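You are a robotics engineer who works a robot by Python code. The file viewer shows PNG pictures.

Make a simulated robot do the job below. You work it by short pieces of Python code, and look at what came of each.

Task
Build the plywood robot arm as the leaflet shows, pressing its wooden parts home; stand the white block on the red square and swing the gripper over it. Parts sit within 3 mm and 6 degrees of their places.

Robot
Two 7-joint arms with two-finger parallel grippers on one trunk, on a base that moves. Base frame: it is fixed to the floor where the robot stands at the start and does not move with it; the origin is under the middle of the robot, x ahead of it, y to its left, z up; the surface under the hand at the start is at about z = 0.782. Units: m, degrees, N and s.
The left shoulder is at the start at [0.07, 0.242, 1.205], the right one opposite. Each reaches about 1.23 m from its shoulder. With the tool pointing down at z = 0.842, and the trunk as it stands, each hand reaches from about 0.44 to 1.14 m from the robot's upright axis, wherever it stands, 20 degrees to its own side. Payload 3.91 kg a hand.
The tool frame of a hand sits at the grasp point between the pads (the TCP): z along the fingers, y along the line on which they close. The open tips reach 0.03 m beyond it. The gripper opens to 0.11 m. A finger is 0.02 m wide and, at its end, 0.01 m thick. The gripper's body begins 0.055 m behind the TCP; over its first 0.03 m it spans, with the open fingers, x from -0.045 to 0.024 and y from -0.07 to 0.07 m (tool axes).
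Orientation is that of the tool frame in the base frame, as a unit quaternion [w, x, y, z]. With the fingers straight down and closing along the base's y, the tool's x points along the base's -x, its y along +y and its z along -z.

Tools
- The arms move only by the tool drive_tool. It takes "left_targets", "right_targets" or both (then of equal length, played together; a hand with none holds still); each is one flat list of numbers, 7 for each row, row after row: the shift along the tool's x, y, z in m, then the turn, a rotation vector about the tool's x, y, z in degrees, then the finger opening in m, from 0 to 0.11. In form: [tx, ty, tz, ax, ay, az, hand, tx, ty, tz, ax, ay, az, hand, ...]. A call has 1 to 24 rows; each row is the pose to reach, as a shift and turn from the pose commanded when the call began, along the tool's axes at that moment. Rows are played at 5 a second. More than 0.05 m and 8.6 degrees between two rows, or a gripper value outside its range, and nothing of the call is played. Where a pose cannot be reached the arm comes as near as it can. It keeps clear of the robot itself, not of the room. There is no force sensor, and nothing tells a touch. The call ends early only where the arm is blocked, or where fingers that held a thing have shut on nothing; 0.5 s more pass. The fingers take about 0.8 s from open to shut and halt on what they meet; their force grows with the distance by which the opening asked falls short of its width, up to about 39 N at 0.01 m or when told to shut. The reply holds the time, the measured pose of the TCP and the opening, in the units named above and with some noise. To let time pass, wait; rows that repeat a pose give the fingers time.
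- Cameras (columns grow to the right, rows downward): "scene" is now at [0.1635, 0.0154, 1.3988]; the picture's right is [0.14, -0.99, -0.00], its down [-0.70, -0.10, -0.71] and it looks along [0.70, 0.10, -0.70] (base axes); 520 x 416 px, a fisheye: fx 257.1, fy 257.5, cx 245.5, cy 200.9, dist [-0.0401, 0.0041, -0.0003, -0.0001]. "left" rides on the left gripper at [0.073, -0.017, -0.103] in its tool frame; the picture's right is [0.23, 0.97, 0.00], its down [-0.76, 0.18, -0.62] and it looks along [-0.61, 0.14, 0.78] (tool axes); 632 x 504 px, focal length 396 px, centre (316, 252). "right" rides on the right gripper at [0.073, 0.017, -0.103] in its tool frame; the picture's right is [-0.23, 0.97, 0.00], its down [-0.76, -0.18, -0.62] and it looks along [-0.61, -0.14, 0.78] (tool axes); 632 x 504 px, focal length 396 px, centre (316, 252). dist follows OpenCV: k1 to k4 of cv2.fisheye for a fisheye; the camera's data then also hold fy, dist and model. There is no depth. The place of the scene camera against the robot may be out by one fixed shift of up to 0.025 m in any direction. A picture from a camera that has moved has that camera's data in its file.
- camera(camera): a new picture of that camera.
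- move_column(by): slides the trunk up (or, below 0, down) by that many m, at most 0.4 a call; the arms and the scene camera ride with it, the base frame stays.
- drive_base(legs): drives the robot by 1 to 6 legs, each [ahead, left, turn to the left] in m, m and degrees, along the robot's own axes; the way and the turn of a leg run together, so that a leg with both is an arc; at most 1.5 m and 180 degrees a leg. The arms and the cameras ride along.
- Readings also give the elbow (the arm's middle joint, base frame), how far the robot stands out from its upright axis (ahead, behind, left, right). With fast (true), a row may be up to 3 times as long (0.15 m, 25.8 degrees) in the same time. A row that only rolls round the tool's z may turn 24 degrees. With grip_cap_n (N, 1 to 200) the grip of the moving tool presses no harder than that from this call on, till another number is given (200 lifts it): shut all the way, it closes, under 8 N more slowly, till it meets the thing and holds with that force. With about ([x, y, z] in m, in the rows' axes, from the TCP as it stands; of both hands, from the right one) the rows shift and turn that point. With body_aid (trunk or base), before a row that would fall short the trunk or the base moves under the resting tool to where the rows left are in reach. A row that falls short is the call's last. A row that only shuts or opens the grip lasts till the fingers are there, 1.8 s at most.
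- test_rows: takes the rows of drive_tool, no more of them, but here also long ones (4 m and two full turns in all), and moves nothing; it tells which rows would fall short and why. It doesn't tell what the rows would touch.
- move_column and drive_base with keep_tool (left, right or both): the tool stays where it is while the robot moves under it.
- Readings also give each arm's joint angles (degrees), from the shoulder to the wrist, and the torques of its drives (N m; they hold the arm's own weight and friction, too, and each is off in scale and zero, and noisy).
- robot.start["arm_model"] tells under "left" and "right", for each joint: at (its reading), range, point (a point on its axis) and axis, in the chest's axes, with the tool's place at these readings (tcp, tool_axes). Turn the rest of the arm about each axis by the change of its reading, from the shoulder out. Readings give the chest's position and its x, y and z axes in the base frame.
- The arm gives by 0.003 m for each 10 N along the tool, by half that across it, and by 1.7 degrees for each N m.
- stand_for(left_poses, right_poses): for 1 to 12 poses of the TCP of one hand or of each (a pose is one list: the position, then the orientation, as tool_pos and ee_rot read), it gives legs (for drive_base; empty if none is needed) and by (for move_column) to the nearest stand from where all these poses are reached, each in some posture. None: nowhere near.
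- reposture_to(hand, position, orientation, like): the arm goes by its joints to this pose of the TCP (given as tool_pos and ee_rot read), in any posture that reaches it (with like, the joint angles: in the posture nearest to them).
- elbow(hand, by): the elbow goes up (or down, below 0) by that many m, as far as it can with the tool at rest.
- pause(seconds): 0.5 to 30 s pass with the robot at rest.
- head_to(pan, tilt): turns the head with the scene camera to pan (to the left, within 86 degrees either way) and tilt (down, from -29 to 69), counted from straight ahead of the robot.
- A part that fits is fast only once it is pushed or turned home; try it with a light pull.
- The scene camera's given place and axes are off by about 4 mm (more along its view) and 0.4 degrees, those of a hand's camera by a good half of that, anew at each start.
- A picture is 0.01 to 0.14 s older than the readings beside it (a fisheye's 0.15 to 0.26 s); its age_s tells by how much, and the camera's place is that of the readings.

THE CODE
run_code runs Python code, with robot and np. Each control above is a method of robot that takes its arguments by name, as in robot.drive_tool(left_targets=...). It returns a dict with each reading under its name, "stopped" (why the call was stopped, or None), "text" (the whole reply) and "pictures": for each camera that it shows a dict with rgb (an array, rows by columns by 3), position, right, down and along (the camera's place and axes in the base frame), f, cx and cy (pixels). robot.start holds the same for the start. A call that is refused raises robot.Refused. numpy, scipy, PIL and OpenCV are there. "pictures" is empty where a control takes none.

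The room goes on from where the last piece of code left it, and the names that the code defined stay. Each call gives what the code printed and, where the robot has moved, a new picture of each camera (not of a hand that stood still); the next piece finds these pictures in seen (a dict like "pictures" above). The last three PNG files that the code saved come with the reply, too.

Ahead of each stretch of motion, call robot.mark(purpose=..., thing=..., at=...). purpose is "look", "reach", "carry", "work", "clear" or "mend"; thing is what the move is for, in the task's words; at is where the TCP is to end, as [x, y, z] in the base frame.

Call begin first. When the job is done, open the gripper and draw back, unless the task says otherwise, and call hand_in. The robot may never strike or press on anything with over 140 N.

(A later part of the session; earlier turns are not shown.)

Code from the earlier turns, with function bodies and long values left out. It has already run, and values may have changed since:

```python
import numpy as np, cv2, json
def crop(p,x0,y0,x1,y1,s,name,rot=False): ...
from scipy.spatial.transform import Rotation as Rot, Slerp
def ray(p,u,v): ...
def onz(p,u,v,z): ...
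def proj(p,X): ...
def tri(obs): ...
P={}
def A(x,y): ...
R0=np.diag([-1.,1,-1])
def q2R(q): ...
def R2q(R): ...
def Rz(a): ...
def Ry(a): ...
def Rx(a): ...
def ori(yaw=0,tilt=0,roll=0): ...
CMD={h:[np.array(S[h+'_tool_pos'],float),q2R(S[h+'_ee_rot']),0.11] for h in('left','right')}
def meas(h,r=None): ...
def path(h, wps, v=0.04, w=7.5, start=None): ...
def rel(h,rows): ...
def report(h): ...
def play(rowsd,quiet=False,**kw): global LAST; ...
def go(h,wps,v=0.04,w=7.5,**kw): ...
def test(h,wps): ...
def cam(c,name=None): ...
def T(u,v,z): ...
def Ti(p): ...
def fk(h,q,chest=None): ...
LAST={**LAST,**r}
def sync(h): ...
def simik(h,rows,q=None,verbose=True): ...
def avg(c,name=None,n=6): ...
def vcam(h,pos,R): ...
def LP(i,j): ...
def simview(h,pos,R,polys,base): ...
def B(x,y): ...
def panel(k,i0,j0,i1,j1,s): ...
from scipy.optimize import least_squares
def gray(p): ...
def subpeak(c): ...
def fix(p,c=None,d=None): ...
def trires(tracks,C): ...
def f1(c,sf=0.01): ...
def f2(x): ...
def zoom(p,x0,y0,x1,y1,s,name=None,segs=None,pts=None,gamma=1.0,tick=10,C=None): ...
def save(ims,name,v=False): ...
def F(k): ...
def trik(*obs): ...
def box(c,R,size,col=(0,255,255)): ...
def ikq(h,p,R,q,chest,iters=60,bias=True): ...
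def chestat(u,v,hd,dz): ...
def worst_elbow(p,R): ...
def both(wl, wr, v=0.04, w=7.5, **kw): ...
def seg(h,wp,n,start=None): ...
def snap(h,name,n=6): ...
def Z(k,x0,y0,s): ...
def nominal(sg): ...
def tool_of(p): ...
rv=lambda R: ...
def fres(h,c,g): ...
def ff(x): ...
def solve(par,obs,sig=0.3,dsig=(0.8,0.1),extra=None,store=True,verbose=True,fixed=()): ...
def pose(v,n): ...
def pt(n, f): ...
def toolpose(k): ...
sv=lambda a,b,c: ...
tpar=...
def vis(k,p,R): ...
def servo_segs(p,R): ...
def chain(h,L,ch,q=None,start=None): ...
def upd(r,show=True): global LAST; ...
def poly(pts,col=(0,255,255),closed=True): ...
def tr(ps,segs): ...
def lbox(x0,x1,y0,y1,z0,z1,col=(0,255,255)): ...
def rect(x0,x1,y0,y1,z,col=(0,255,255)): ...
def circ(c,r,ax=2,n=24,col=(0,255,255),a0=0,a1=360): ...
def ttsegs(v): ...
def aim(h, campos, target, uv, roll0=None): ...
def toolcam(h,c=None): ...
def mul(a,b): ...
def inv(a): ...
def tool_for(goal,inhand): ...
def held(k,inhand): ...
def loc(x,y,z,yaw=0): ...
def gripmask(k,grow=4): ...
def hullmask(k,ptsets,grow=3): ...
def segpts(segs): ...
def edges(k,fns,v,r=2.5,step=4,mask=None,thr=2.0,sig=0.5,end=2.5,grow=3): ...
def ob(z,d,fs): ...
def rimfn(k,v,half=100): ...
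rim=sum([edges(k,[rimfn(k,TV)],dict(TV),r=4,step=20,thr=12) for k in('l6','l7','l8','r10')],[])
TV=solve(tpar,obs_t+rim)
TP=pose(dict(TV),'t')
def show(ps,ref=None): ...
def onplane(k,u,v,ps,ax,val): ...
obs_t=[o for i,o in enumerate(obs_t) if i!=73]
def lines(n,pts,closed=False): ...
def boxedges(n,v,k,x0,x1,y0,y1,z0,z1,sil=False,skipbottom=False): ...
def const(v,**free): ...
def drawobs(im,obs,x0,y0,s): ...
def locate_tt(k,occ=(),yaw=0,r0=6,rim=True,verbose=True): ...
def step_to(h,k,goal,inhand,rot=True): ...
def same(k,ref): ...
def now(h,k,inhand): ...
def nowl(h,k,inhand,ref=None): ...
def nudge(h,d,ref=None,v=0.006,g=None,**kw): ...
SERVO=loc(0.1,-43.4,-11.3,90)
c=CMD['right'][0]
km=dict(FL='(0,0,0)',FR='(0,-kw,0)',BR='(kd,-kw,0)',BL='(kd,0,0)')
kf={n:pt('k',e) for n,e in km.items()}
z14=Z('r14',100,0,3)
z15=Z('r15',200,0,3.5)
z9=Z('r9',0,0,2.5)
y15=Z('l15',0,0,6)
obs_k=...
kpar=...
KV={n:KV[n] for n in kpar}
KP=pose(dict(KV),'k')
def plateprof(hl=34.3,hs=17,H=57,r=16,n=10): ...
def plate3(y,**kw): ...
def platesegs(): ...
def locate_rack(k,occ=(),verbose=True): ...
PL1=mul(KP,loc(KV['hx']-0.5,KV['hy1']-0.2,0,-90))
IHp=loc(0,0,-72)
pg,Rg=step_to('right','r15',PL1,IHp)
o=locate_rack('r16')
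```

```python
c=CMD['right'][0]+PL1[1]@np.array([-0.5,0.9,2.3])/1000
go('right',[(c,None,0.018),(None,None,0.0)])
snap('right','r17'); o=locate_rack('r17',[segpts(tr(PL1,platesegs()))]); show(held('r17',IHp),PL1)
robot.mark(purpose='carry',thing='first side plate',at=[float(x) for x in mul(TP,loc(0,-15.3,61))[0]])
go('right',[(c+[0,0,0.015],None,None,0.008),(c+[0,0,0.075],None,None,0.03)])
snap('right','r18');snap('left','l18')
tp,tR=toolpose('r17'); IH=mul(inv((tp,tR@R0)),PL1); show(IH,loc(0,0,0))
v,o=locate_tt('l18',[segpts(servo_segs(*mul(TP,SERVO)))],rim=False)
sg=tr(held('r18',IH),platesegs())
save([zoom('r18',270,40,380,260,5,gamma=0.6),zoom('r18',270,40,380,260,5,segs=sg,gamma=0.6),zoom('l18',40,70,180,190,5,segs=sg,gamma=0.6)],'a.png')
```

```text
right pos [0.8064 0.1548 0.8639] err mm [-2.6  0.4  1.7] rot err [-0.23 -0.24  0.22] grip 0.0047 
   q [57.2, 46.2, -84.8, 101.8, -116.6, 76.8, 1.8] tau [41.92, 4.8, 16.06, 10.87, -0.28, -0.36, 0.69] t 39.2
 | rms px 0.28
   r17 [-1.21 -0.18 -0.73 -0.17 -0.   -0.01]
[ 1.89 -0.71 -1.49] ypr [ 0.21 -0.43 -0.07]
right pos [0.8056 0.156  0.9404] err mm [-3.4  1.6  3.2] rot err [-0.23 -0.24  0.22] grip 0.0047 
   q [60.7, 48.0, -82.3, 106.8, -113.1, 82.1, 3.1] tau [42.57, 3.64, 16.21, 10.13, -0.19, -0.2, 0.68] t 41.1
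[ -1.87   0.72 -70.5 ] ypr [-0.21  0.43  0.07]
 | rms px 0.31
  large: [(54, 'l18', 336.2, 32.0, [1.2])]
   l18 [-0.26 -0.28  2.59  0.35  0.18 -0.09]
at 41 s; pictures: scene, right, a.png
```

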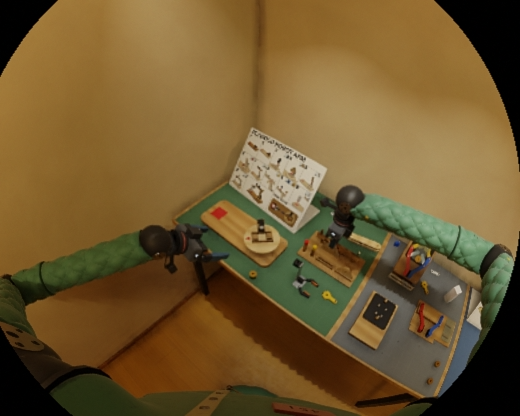

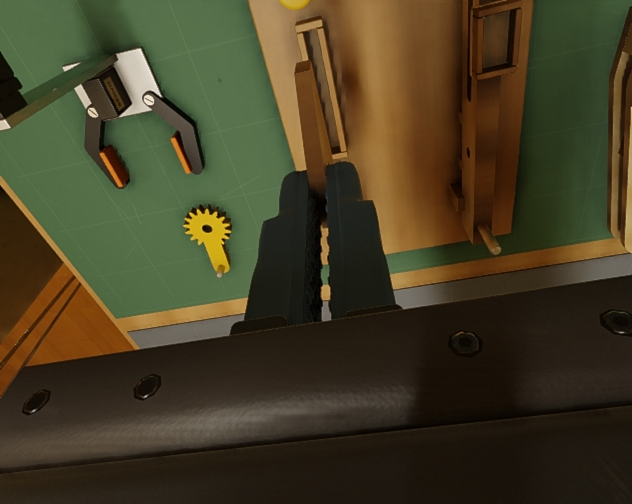

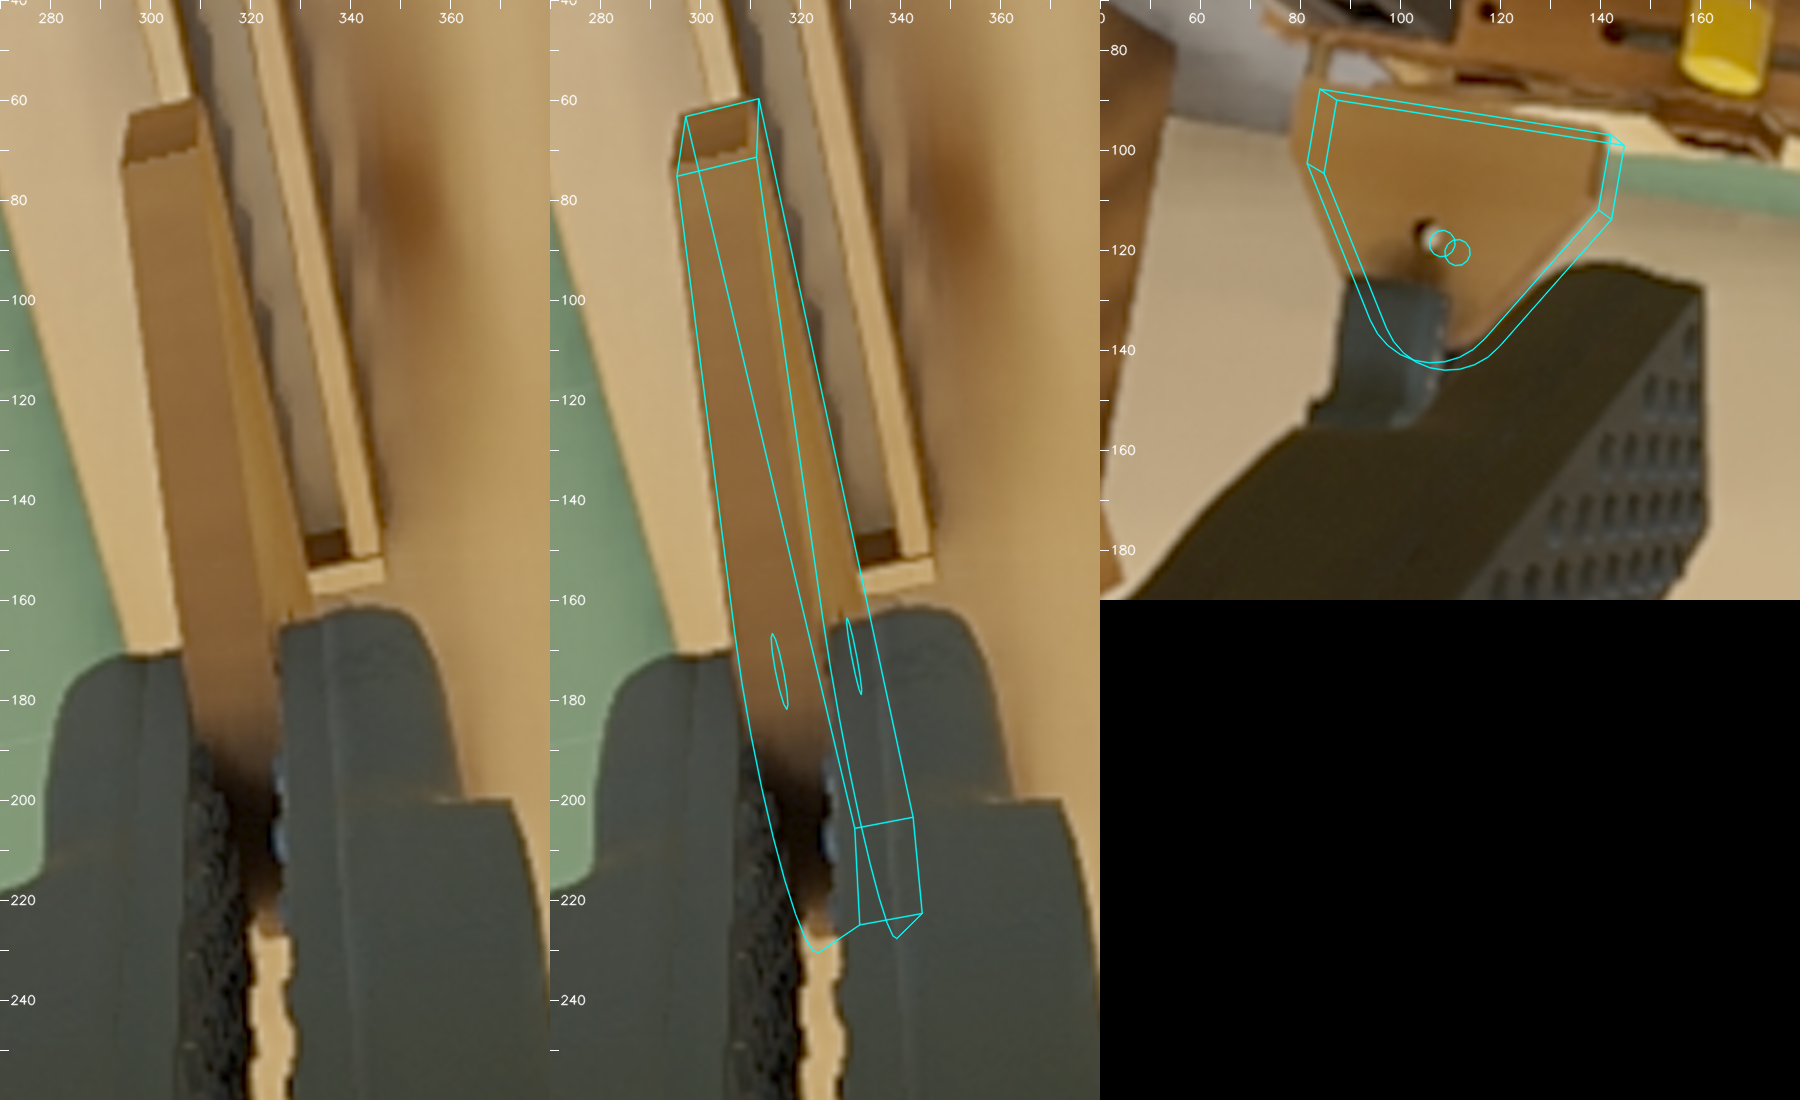

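```python
HOLD={}
def toolpose(k,d=None):
    p=P[k]; tp,tR=tool_of(p); d=p.get('delta') if d is None else d
    if d is not None:
        Q=Rot.from_rotvec(np.radians(d[3:])).as_matrix(); tp=p['position']+d[:3]/1000+Q@(tp-p['position']); tR=Q@tR
    return tp,tR
def lpose(v,n): return (np.array([v[n+'x'],v[n+'y'],v[n+'z']])/1000,BASE.get(n,np.eye(3))@Rz(v[n+'yaw'])@Rot.from_euler('xy',[v.get(n+'rx',0),v.get(n+'ry',0)],degrees=True).as_matrix())
BASE={};ON={}
def pose(v,n):
    if '_'+n not in v:
        ps=lpose(v,n)
        if n in HOLD:
            tp,tR=toolpose(HOLD[n],v.get('_d_'+HOLD[n])); ps=mul((tp,tR@R0),ps)
        elif n in ON: ps=mul(pose(v,ON[n]),ps)
        v['_'+n]=ps
    return v['_'+n]
def solve(par,obs,sig=0.3,dsig=(1.0,0.15),extra=None,store=True,verbose=True,fixed=()):
    names=[n for n in par if par[n][1]>0]; views=sorted({o[0] for o in obs if not o[0].startswith('T:') and o[0] not in fixed})
    x0=np.array([par[n][0] for n in names]+[0]*(6*len(views)),float); sg=np.array([par[n][1] for n in names]+sum([[dsig[0]*(8 if P[k]['cam']=='scene' else 1)]*3+[dsig[1]*(4 if P[k]['cam']=='scene' else 1)]*3 for k in views],[]),float)
    C0={k:(toolcam(P[k[2:]]['cam']) if k.startswith('T:') else F(k)) for k in {o[0] for o in obs} if k not in views}
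    groups={}
    for i,o in enumerate(obs): groups.setdefault((o[0],id(o[3])),[]).append(i)
    G=[(obs[I[0]][0],obs[I[0]][3],np.array([obs[i][1:3] for i in I],float),np.array([obs[i][4] if len(obs[i])>4 else sig for i in I]),I) for I in groups.values()]
    def unpack(x):
        v={n:par[n][0] for n in par}; v.update(zip(names,x))
        for i,k in enumerate(views): v['_d_'+k]=x[len(names)+6*i:len(names)+6*i+6]
        return v
    def res(x,split=False):
        v=unpack(x); C=dict(C0); C.update({k:fix(P[k],None,v['_d_'+k]) for k in views}); out=[]
        for k,fn,UV,s_,I in G:
            uv=proj(C[k],fn(v))
            if len(uv)==1: out.append(uv-UV)
            else:
                a=uv[:-1];d=uv[1:]-a;L=np.maximum(np.linalg.norm(d,axis=1),1e-9);e=UV[:,None,:]-a[None]
                i=np.argmin(np.linalg.norm(e-d*np.clip((e*d).sum(2)/L**2,0,1)[...,None],axis=2),1); e=e[np.arange(len(UV)),i]
                out.append(((d[i,0]*e[:,1]-d[i,1]*e[:,0])/L[i])[:,None])
        if split: return out
        return np.concatenate([(a/g[3][:,None]).ravel() for a,g in zip(out,G)]+[(x-x0)/sg]+([extra(v)] if extra else []))
    r=least_squares(res,x0,x_scale=sg,max_nfev=15); r=least_squares(res,r.x,x_scale=sg,loss='soft_l1',f_scale=1.5,max_nfev=25,ftol=1e-5); sd=np.sqrt(np.diag(np.linalg.inv(r.jac.T@r.jac))); v=unpack(r.x)
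    e=res(r.x,True)
    if verbose:
        print(', '.join(f'{n}={v[n]:.2f}±{s_:.2f}' for n,s_ in zip(names,sd)),'| n',len(obs),'rms px %.2f'%np.sqrt(np.mean(np.concatenate([a.ravel() for a in e])**2)))
        bad=[(i,g[0],round(obs[i][1],1),round(obs[i][2],1),np.round(b,1).tolist()) for a,g in zip(e,G) for b,i in zip(a,g[4]) if np.abs(b).max()>1.3]
        if bad: print('  large:',len(bad),bad[:8])
    for k in views:
        if store: P[k]['delta']=v['_d_'+k].copy()
        if verbose: print('  ',k,np.round(v['_d_'+k],2))
    return {n:float(x) for n,x in v.items() if not n.startswith('_')}
IH=loc(-1.5,0.2,-71.5)
goal=mul(TP,loc(0,-15.3,8,180)); p_,R_=tool_for(goal,IH)
go('right',[(p_+[0.02,-0.04,0.045],ori(-38),None),(p_+[-0.001,-0.002,0.035],R_,None,0.025),(p_,R_,None,0.012)])
snap('right','r19');snap('left','l19')
OCC=[segpts(servo_segs(*mul(TP,SERVO)))]
oc=OCC+[segpts(tr(held('r19',IH),platesegs()))]
v,o1=locate_tt('r19',oc);v,o2=locate_tt('l19',oc,rim=False); show(held('r19',IH))
sg=tr(TP,ttsegs(TV))+tr(held('r19',IH),platesegs())
save([drawobs(zoom('r19',180,20,460,300,3.3,segs=sg,gamma=0.7),o1,180,20,3.3),drawobs(zoom('l19',270,20,400,170,6,segs=sg,gamma=0.6),o2,270,20,6)],'b.png')
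```

```text
right pos [0.6567 0.3735 0.9281] err mm [-2.7 -1.1  1.5] rot err [ 0.14 -0.39  0.06] grip 0.0047 
   q [66.8, 21.6, -88.2, 88.1, -112.2, 82.3, -33.3] tau [51.83, -5.74, 17.34, 10.46, -0.22, -0.26, 0.77] t 43.8
 | n 164 rms px 0.38
   r19 [ 1.77 -0.27  0.74 -0.18  0.21 -0.14]
 | n 76 rms px 0.28
   l19 [-0.28 -0.59  1.85  0.35  0.24 -0.04]
[  1.02 -12.65   9.01] ypr [179.94  -0.14   0.11]
at 44 s; pictures: scene, right, b.png
```

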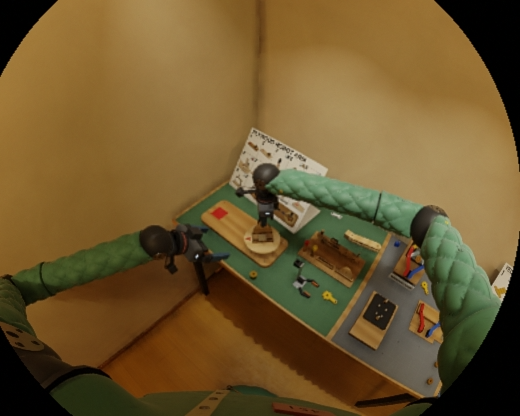

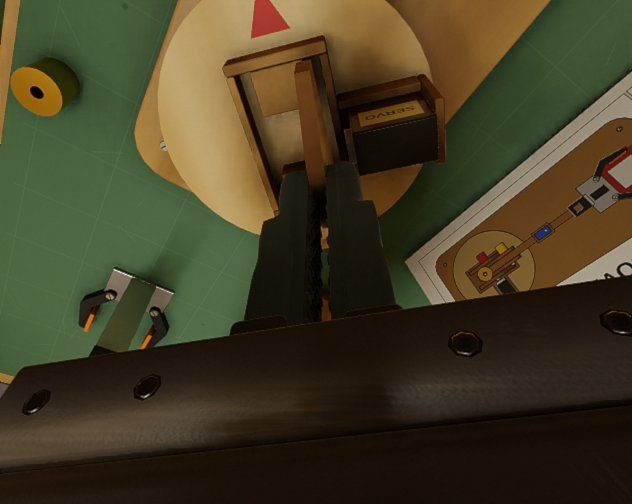

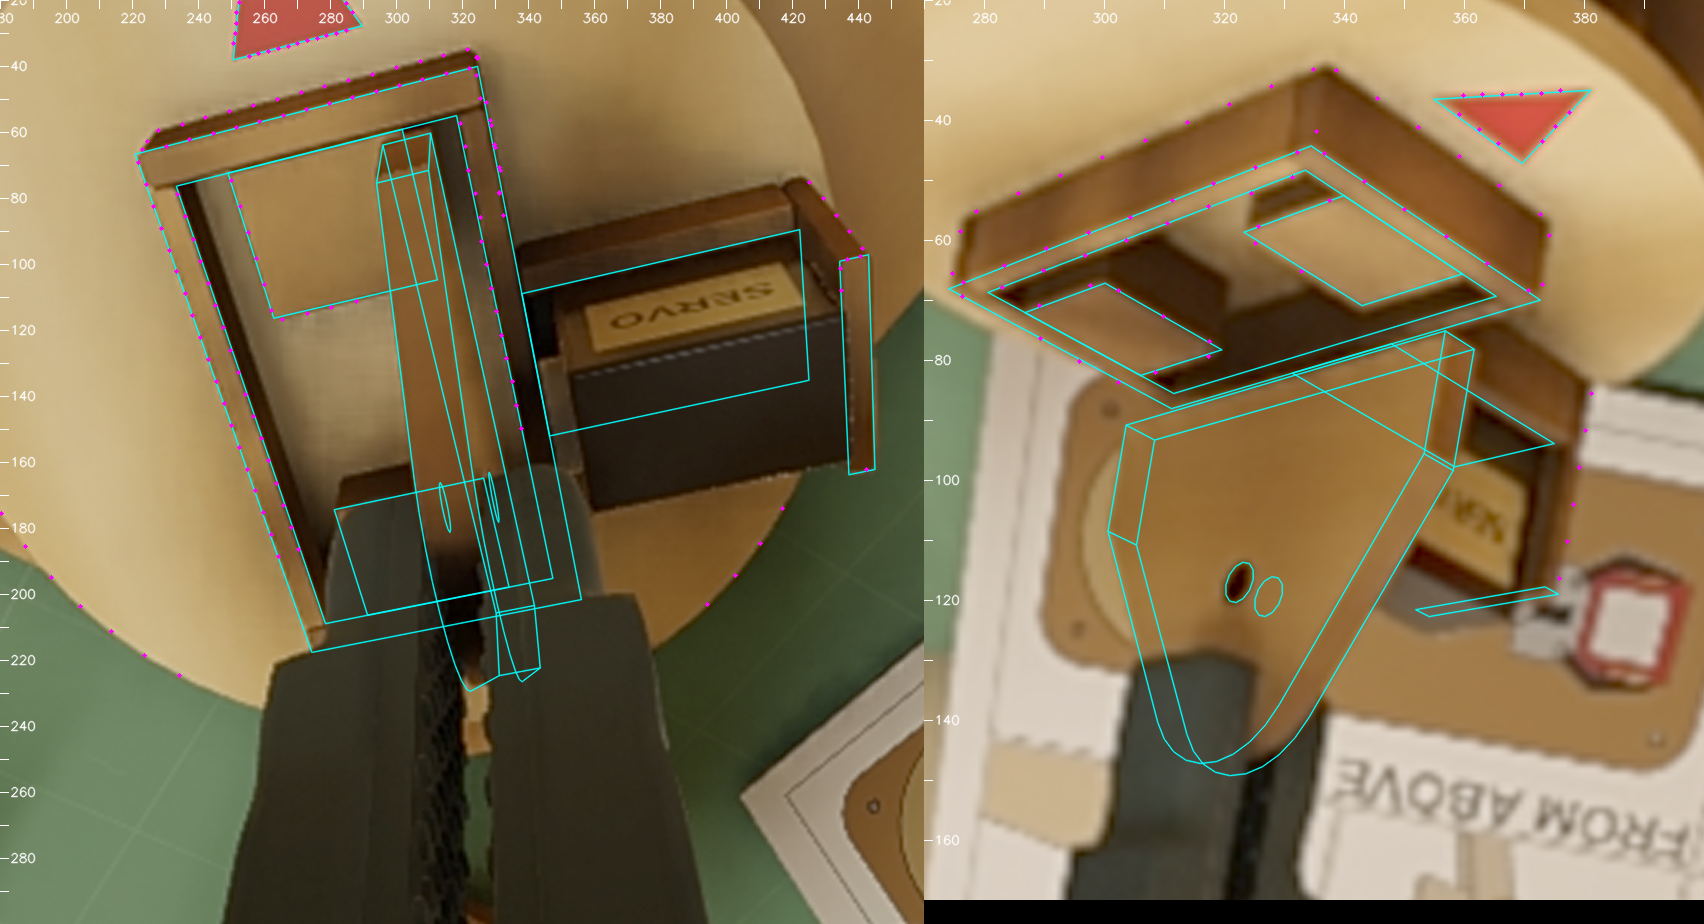

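```python
def prof(n,y,i0=0,i1=None,closed=False): return pt(n,f'plate3({y},hl=phl,hs=phs,H=pH,r=pr)[{i0}:{i1}]')
def platehand(k):
    return lines('p',['(-phl,-pt_,phs)','(-phl,-pt_,0)','(-phl,pt_,0)','(phl,pt_,0)'])+lines('p',['(-phl,-pt_,phs)','(-phl,pt_,phs)'])+[prof('p','-pt_',-3,-1)]
HOLD={'p':'r19'}
z=Z('r19',270,40,5)
op=[(*z(129,112),pt('p','(-phl,-pt_,0)')),(*z(197,96),pt('p','(-phl,pt_,0)')),(*z(121,168),pt('p','(-phl,-pt_,phs)')),(*z(198,148),pt('p','(-phl,pt_,phs)'))]
e1=prof('p','-pt_',-3,-1);e2=prof('p','pt_',-3,-1);e3=pt('p','[(-phl,pt_,0),(phl,pt_,0)]')
op+=[(*z(150,410),e1),(*z(179,640),e1),(*z(232,400),e2),(*z(266,610),e2),(*z(255,350),e3),(*z(313,595),e3)]
ppar=dict(px=(-1.5,1.5),py=(0,0.3),pz=(-71.5,1.5),pyaw=(0,0.3),prx=(0,0.3),pry=(0.4,0.5),phl=(34.1,0.5),phs=(16,2),pH=(57,2),pr=(16,3),pt_=(3,0.2))
PV={n:x[0] for n,x in ppar.items()}
def plateleft(k,v,r=2):
    fm=hullmask(k,[segpts(tr(held(HOLD['p'],loc(0,0,0)),lbox(-11,11,-14,14,-31,60)))],2) if 'p' in HOLD else None
    return edges(k,[prof('p','-pt_',0,2),prof('p','-pt_',1,3),prof('p','pt_',-3,-1),prof('p','pt_',-2,None),prof('p','-pt_',-3,-1),prof('p','-pt_',-2,None)],dict(v),r=r,step=4,mask=fm,thr=5)+edges(k,[pt('p','circ((0,-pt_,30),3,1,16)')],dict(v),r=r,step=1.5,mask=fm,thr=8,end=0.5)
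ol=plateleft('l19',PV)
V=solve({**tpar,**ppar},obs_t+rim+o1+o2+op+ol)
TV={n:V[n] for n in tpar}; TP=pose(dict(TV),'t'); PV={n:V[n] for n in ppar}; IH=lpose(PV,'p'); show(held('r19',IH))
```

```text
tx=650.51±0.55, ty=362.34±0.45, tz=846.96±0.68, tyaw=151.25±0.07, at=64.18±0.19, ab=45.39±0.13, aw=8.83±0.05, fh=11.11±0.09, sl_=34.59±0.11, bi=11.70±0.05, bl=15.10±0.06, ol=39.58±0.12, ow=22.54±0.07, so=18.89±0.06, po=14.03±0.06, pi=10.71±0.11, wo=63.67±0.19, wi=60.40±0.18, wh=23.42±0.18, dr=67.75±0.20, px=-1.66±0.28, py=0.28±0.12, pz=-71.33±0.52, pyaw=0.07±0.18, prx=0.03±0.13, pry=0.65±0.37, phl=34.76±0.22, phs=15.73±0.45, pH=57.22±1.65, pr=16.46±1.90, pt_=2.96±0.04 | n 440 rms px 0.37
  large: 1 [(124, 'l8', 282.6, 205.6, [3.3])]
   l10 [-0.55  0.38  0.49  0.02 -0.02  0.08]
   l19 [-0.23 -0.04  1.13  0.28  0.18 -0.04]
   l6 [ 0.55 -0.79 -0.68  0.19 -0.    0.01]
   l7 [-0.33  0.26 -0.48  0.17  0.    0.08]
   l8 [ 0.08 -0.21 -0.04  0.15  0.05  0.1 ]
   r10 [-0.54  0.5  -0.76 -0.15  0.22 -0.05]
   r19 [ 1.28 -0.16  0.44 -0.16  0.17 -0.14]
[  1.17 -12.7    9.03] ypr [179.99   0.48   0.18]
at 44 s; pictures: none, as the robot has not moved
```

```python
N=[20]
def check(segs,ref=None,box_r=(180,20,460,300),box_l=(270,20,400,170),yaw=0,occ=None,img=True,sr=3.3,sl=6):
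    global TV,TP
    N[0]+=1; kr,kl='r%d'%N[0],'l%d'%N[0]
    snap('right',kr,4);snap('left',kl,4); P[kl]['delta']=None
    # the left camera stands still: start from its last fitted pose
    for n in('position','right','down','along','delta'): P[kl][n]=P[LREF[0]].get(n)
    oc=mounted()+([segpts(tr(held(kr,IH),segs))] if occ is None else [segpts(tr(held(kr,IH),s_)) for s_ in occ])
    v,o1=locate_tt(kr,oc,verbose=False);v,o2=locate_tt(kl,oc,rim=False,verbose=False,r0=2.6)
    print(kr,len(o1),np.round(P[kr]['delta'],2),kl,len(o2),np.round(P[kl]['delta'],2)); show(held(kr,IH),ref)
    sg=tr(TP,ttsegs(TV))+tr(held(kr,IH),segs)
    if img: save([drawobs(zoom(kr,*box_r,sr,segs=sg,gamma=0.7),o1,*box_r[:2],sr),zoom(kl,*box_l,sl,segs=sg,gamma=0.6)],'b.png')
    return kr,mul(inv(ref or TP),held(kr,IH))[0]*1000
LREF=['l19']
MOUNT=[tr(SERVO,lbox(-16.5,19.5,-10,10,0,40.5))]
def mounted(): return [segpts(m)@TP[1].T+TP[0] for m in MOUNT]
nudge('right',[-1.17,-2.6,-7],v=0.004)
k,e=check(platesegs())
```

```text
right pos [0.6606 0.3758 0.9192] err mm [-1.1 -0.6 -0.4] rot err [ 0.14 -0.39  0.06] grip 0.0047 
   q [66.5, 21.4, -88.3, 87.1, -112.4, 81.8, -33.9] tau [52.29, -5.6, 17.15, 10.58, -0.31, -0.38, 0.73] t 44.6
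r21 156 [-0.16  0.72  0.64 -0.06  0.04 -0.2 ] l21 74 [-0.63 -0.18  1.37  0.31  0.17 -0.05]
[ -0.63 -15.67   1.5 ] ypr [179.87   0.43   0.12]
at 45 s; pictures: scene, right, b.png
```

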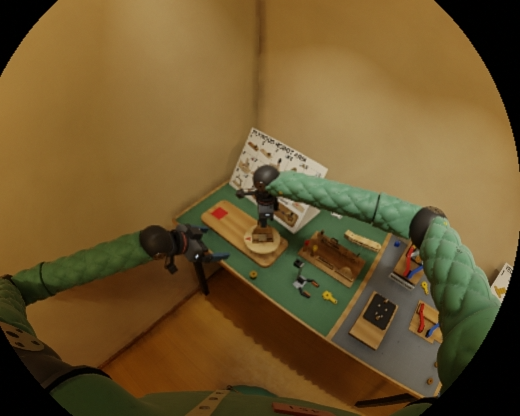

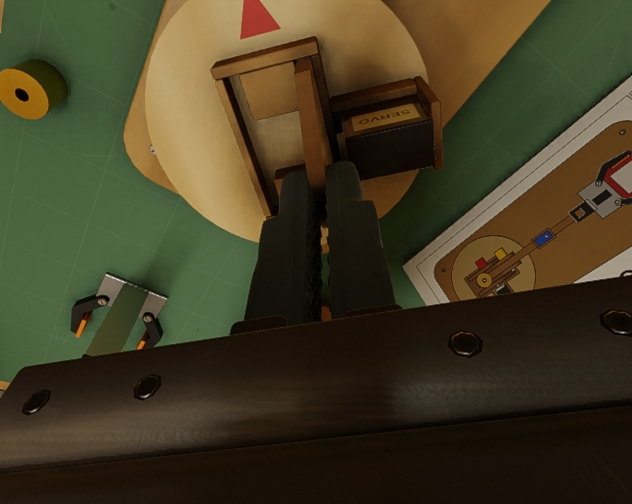

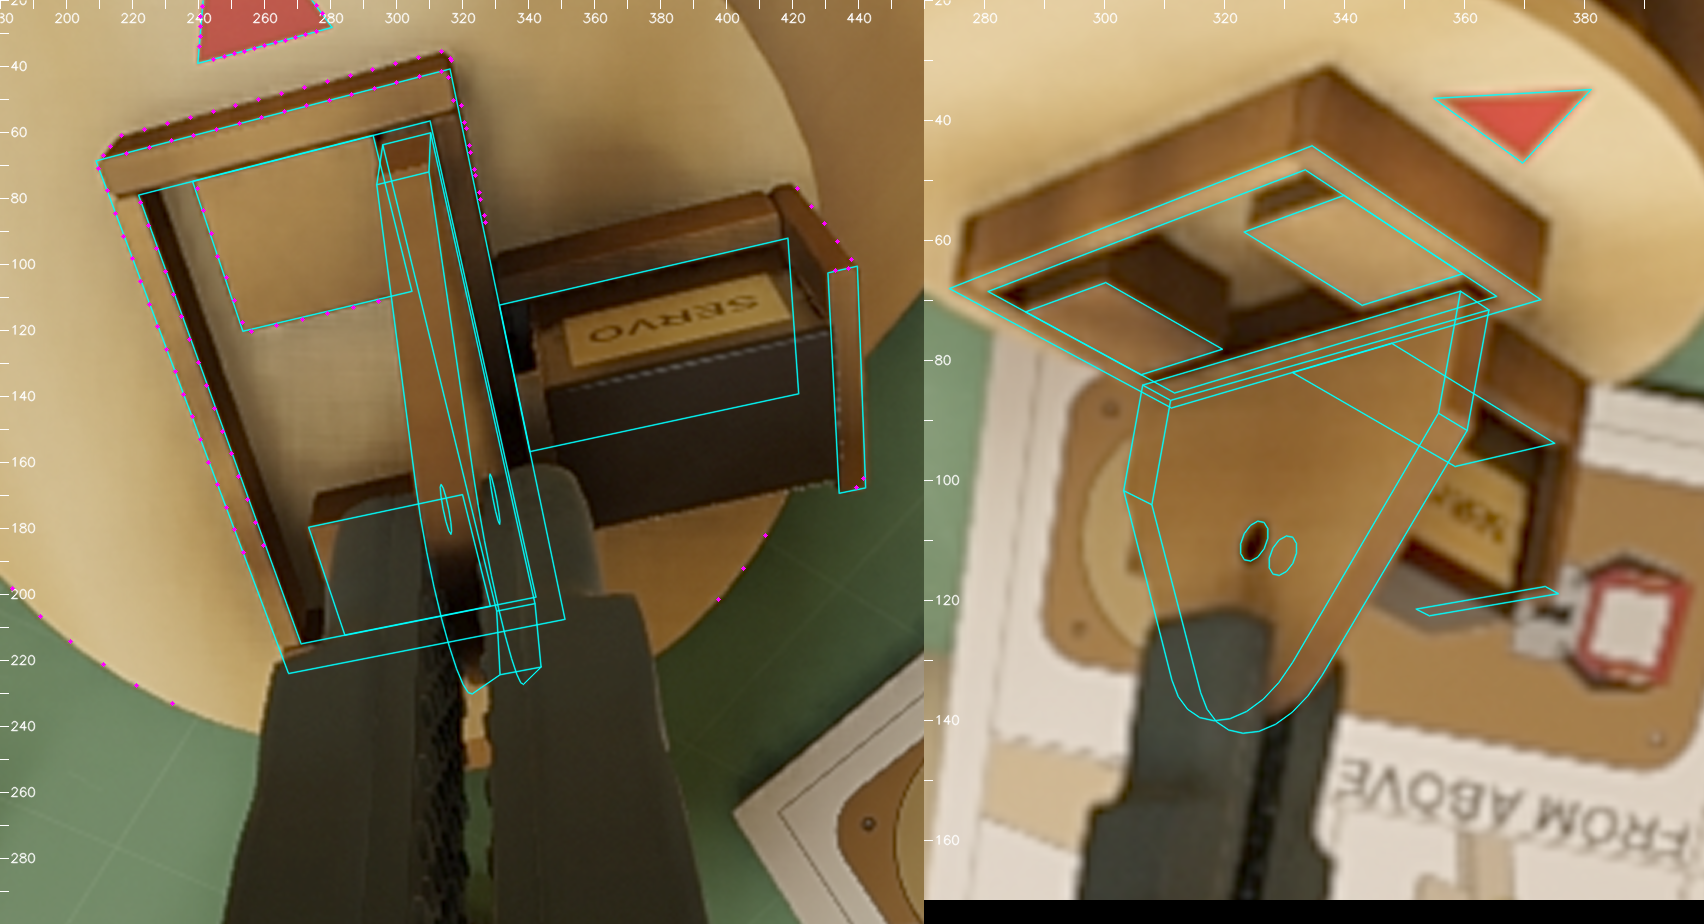

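```python
def moves(h,ds,ref=None,v=0.004,**kw):
    c=CMD[h][0]; R=(ref or TP)[1]
    return go(h,[(c+R@np.array(d[:3],float)/1000,None,d[3] if len(d)>3 else None) for d in ds],v=v,**kw)
moves('right',[(0.5,0.35,-1),(0.55,0.35,-7)],v=0.003)
k,e=check(platesegs())
```

```text
right pos [0.6604 0.3768 0.9142] err mm [-0.7  0.5  1.6] rot err [ 0.14 -0.39  0.06] grip 0.0047 
   q [66.2, 21.3, -88.5, 86.8, -112.6, 81.4, -34.0] tau [52.45, -5.86, 16.34, 9.4, -0.4, -0.29, 0.65] t 45.7
r22 163 [ 0.1  -1.3   1.12 -0.1   0.02 -0.24] l22 72 [-0.63  0.09  1.25  0.27  0.16 -0.09]
[ -0.63 -15.13  -4.  ] ypr [179.89   0.41   0.18]
at 46 s; pictures: scene, right, b.png
```

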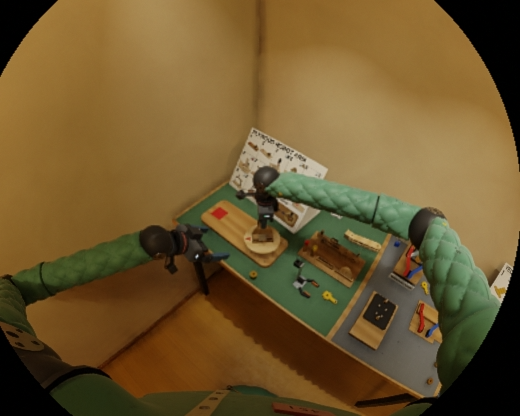

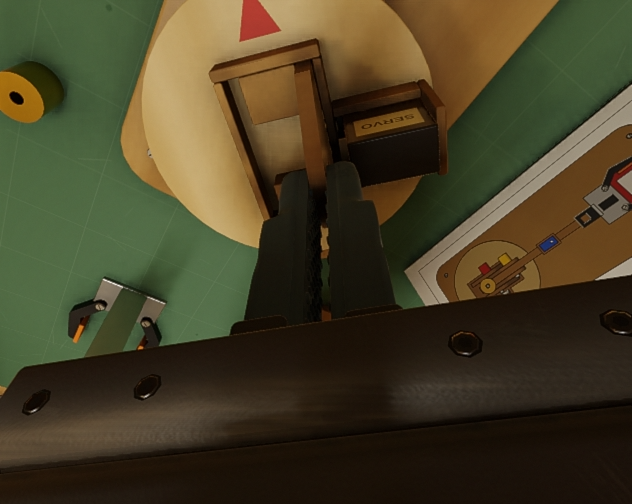

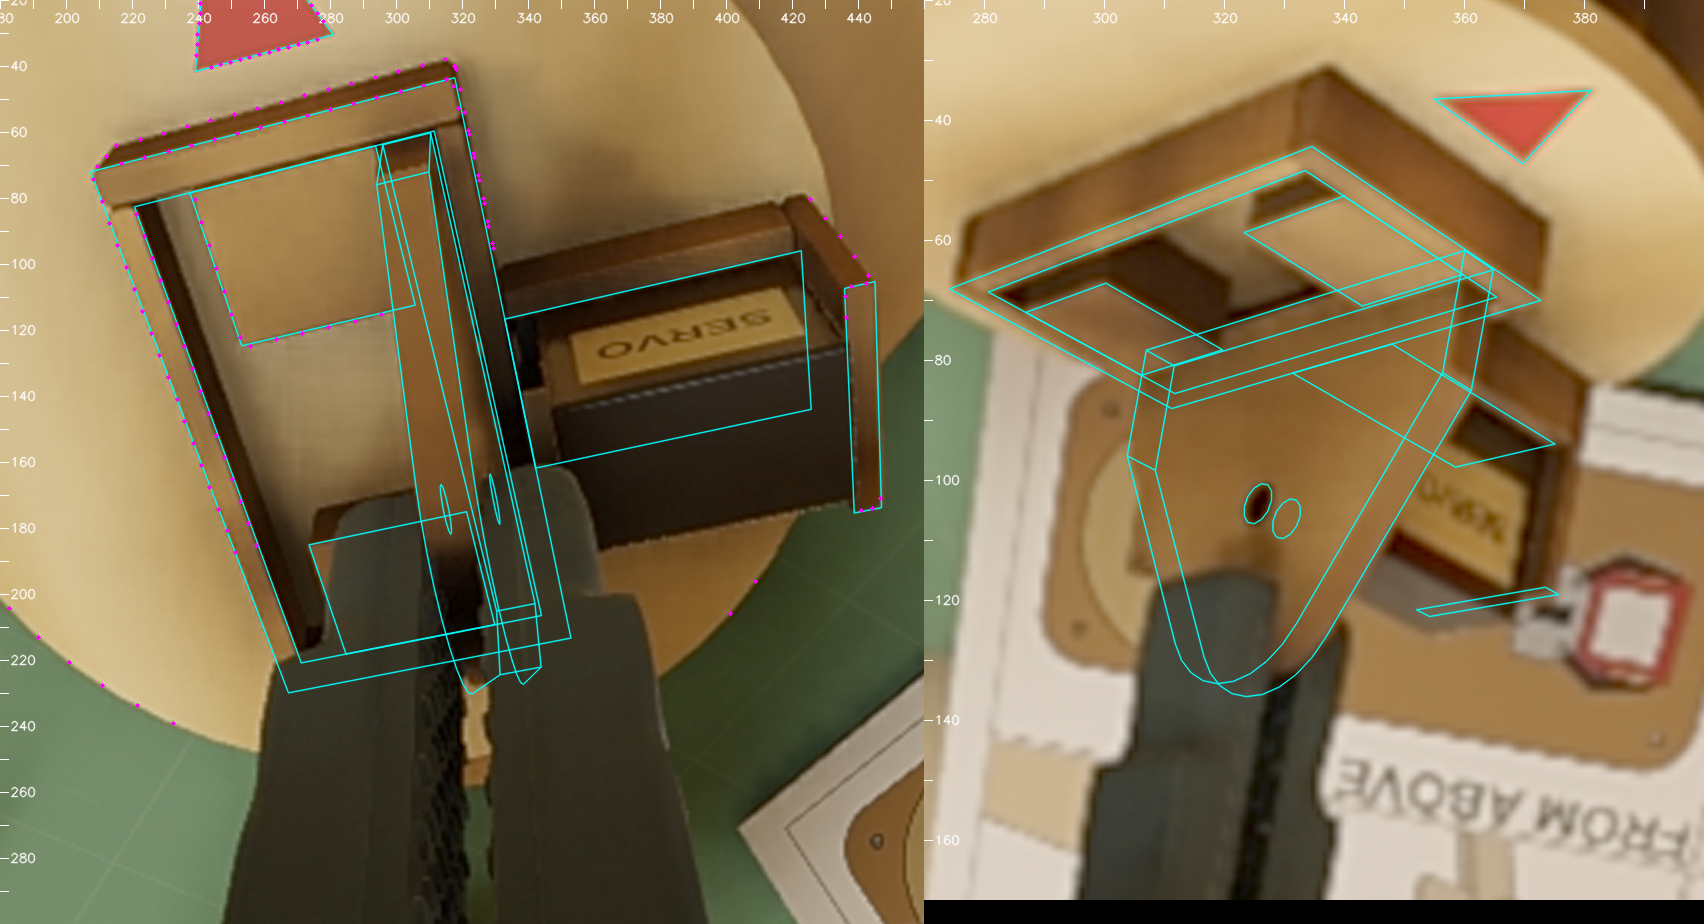

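```python
def force(h,tau0):
    t,R,pts,axs=fk(h,LAST[h+'_joint angles']); J=np.cross(axs,t-pts); d=np.array(LAST[h+'_joint torques'])-tau0
    w=1/np.array([1.5,1.5,1,1.2,.2,.2,.2]); f=np.linalg.lstsq(J*w[:,None],d*w,rcond=None)[0]
    print('force by hand (turntable axes)',np.round(TP[1].T@f,1)); return f
tau0=np.array([52.29,-5.6,17.15,10.58,-0.31,-0.38,0.73])
robot.mark(purpose='work',thing='press the first side plate home',at=[float(x) for x in mul(TP,loc(0,-15.3,60))[0]])
moves('right',[(0.3,0,-13.5)],v=0.003); force('right',tau0)
k,e=check(platesegs())
```

```text
right pos [0.6596 0.377  0.9063] err mm [-1.2  0.5  7.2] rot err [ 0.11 -0.5   0.17] grip 0.0047 
   q [65.8, 20.9, -88.8, 85.9, -113.0, 81.0, -34.3] tau [41.17, -11.29, 11.4, 11.59, 0.73, -1.68, 0.79] t 46.9
force by hand (turntable axes) [  8.6   0.5 -13.8]
r23 169 [ 1.23 -0.4   0.67 -0.24  0.08 -0.53] l23 66 [-1.29 -0.52  1.62  0.44  0.12 -0.21]
[ -0.26 -15.53 -11.52] ypr [179.71   0.15   0.13]
at 47 s; pictures: scene, right, b.png
```

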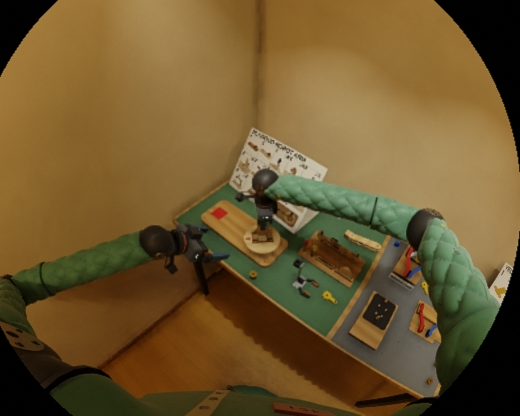

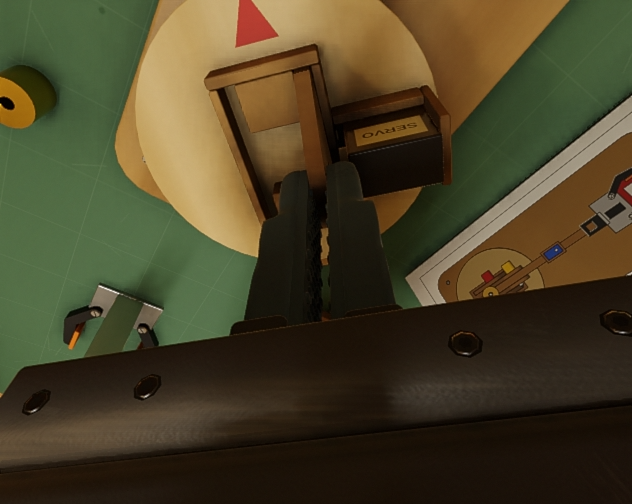

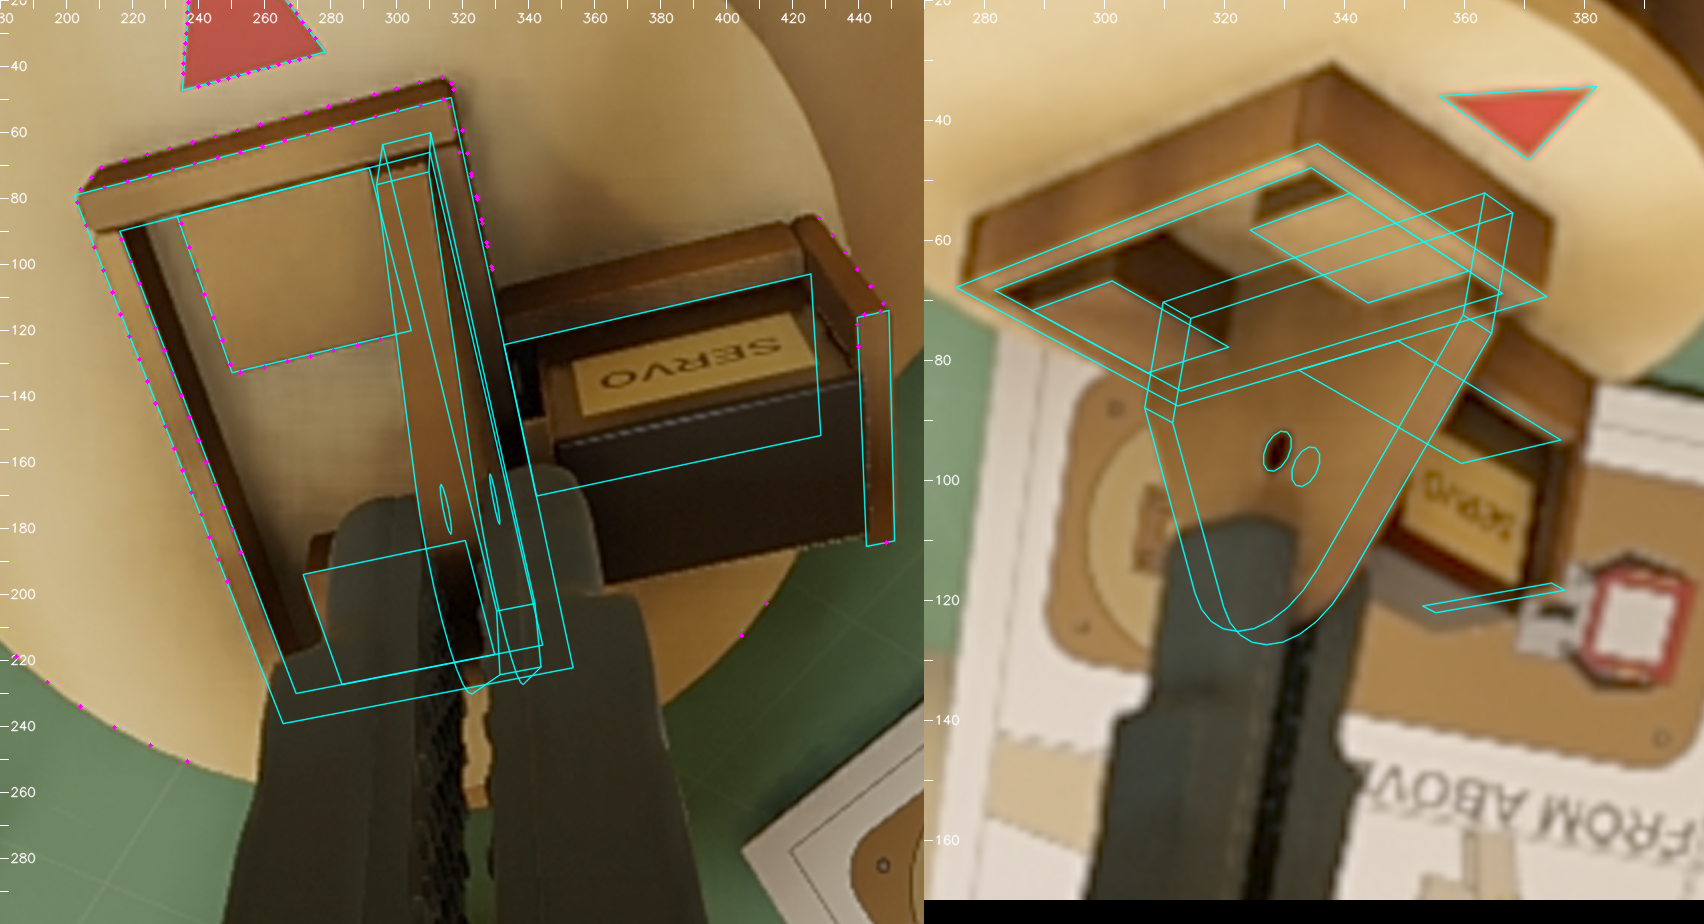

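```python
moves('right',[(0,0,9)],v=0.004); force('right',tau0)
k,e=check(platesegs())
```

```text
right pos [0.6595 0.377  0.9063] err mm [-1.3  0.5 -1.8] rot err [-0.   -0.47  0.28] grip 0.0047 
   q [65.9, 21.1, -88.8, 86.3, -113.0, 81.2, -34.1] tau [53.97, -10.72, 19.55, 13.93, 0.52, -1.16, 0.75] t 47.8
force by hand (turntable axes) [5.7 1.4 4.3]
r24 165 [ 1.36 -0.49  0.89 -0.14  0.07 -0.68] l24 63 [-1.17  0.71  1.03  0.51  0.16 -0.23]
[ -0.23 -15.56 -11.46] ypr [179.61   0.19   0.16]
at 48 s; pictures: scene, b.png
```

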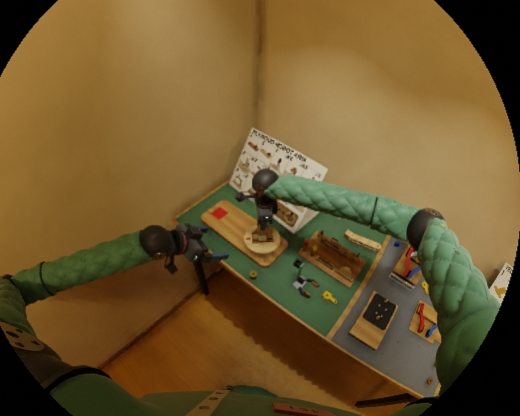

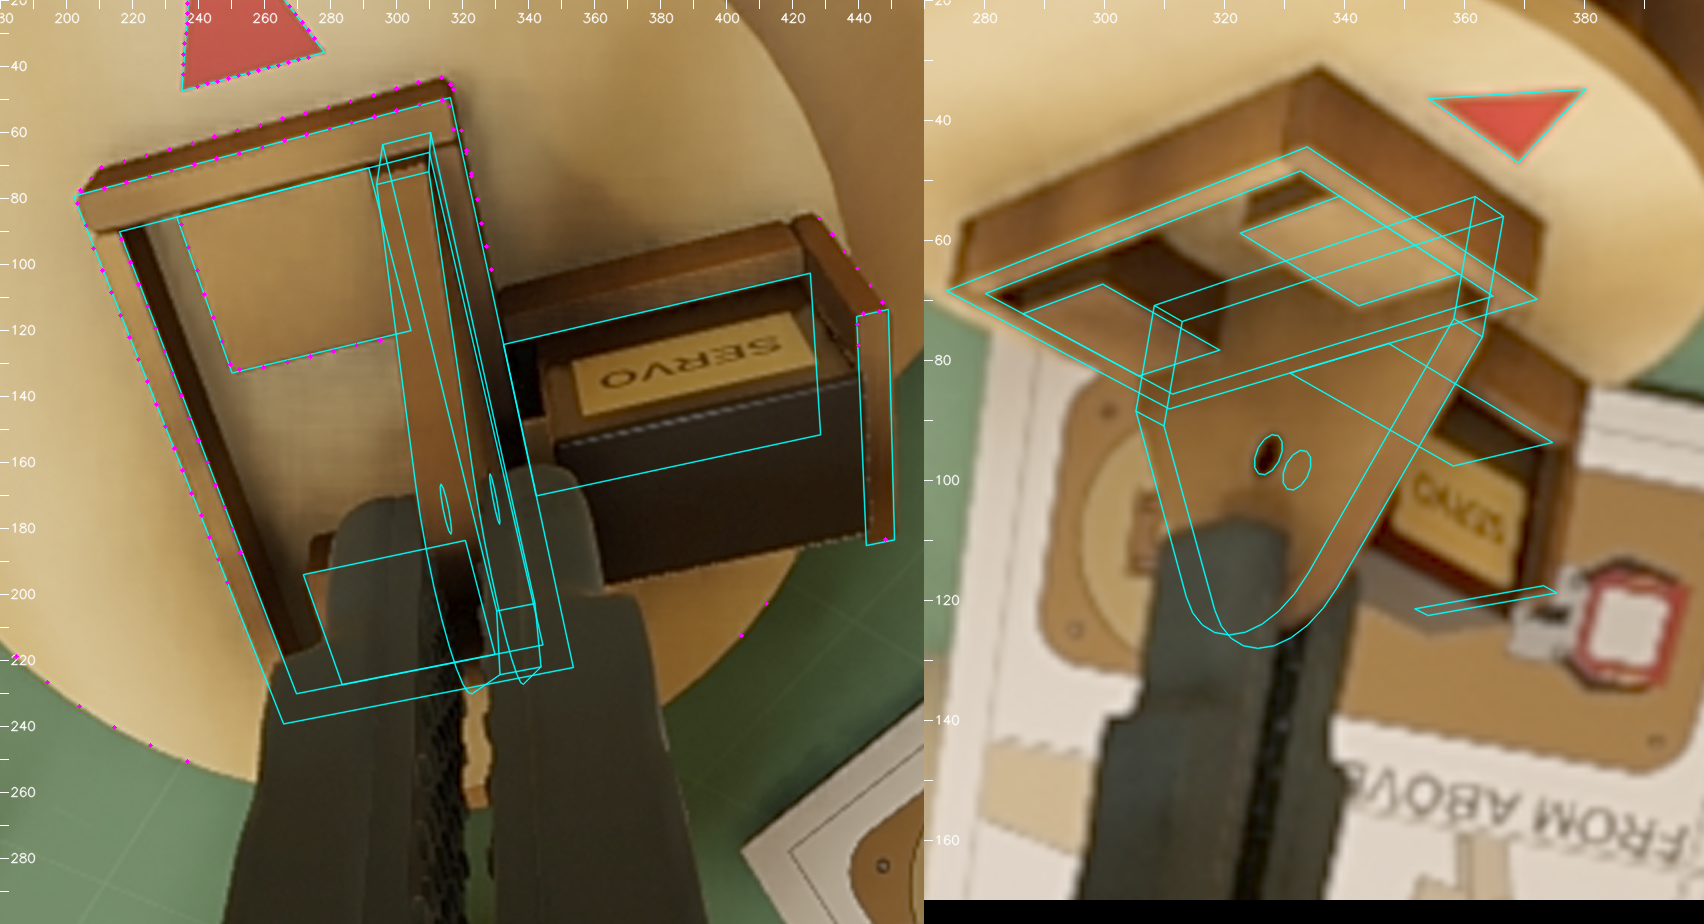

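```python
moves('right',[(-0.8,0,1.5)],v=0.004); force('right',tau0)
k,e=check(platesegs(),img=False)
```

```text
right pos [0.6596 0.377  0.9063] err mm [-1.9  0.9 -3.3] rot err [-0.   -0.47  0.28] grip 0.0047 
   q [65.9, 21.1, -88.8, 86.4, -113.0, 81.1, -34.0] tau [58.51, -8.79, 22.02, 13.98, 0.07, -0.69, 0.83] t 48.3
force by hand (turntable axes) [ 2.5  1.  10. ]
r25 166 [ 1.36 -0.37  0.66 -0.21  0.04 -0.7 ] l25 64 [-1.04  0.37  1.45  0.49  0.19 -0.21]
[ -0.25 -15.53 -11.47] ypr [179.57   0.19   0.12]
at 48 s; pictures: scene
```

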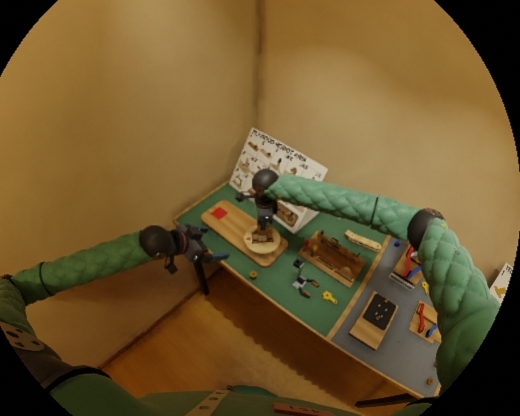

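```python
MOUNT.append(tr(loc(0,-15.3,-11.3),platesegs()))
c=CMD['right'][0]
robot.mark(purpose='clear',thing='first side plate',at=[float(x) for x in c+[0,0,0.035]])
go('right',[(None,None,0.018)],quiet=True)
PL2=mul(KP,loc(KV['hx']-0.3,KV['hy2']-0.4,0,-90))
pg,Rg=step_to('right','r17',PL2,loc(0,0,-68))
rows=path('right',[(c+[0,0,0.035],None,None,0.02)])
play({'right':rows},quiet=True)
robot.mark(purpose='reach',thing='second side plate',at=[float(x) for x in pg])
go('right',[(pg+[-0.012,0.025,0.075],Rg,0.026),(pg+[0,0,0.03],Rg,None,0.03),(pg,Rg,None,0.015)])
snap('right','r26'); o=locate_rack('r26'); show(held('r26',loc(0,0,-68)),PL2)
snap('left','l26')
save([drawobs(zoom('r26',150,0,632,340,2.5,segs=tr(PL2,platesegs()),gamma=0.7),o,150,0,2.5),zoom('l26',270,20,400,170,4.5,gamma=0.6)],'a.png')
```

```text
right pos [0.8345 0.0726 0.8593] err mm [ 0.1  2.9 -0.4] rot err [ 0.07 -0.27 -0.05] grip 0.0266 
   q [54.4, 54.7, -84.4, 107.1, -117.6, 73.3, -0.1] tau [36.2, 7.95, 15.21, 11.29, -0.39, -0.54, 0.89] t 53.6
 | n 44 rms px 0.28
   r26 [-0.62  0.2  -0.86 -0.12  0.04 -0.02]
[-3.56  2.73 -0.99] ypr [-0.18  0.21  0.13]
at 54 s; pictures: scene, right, a.png
```

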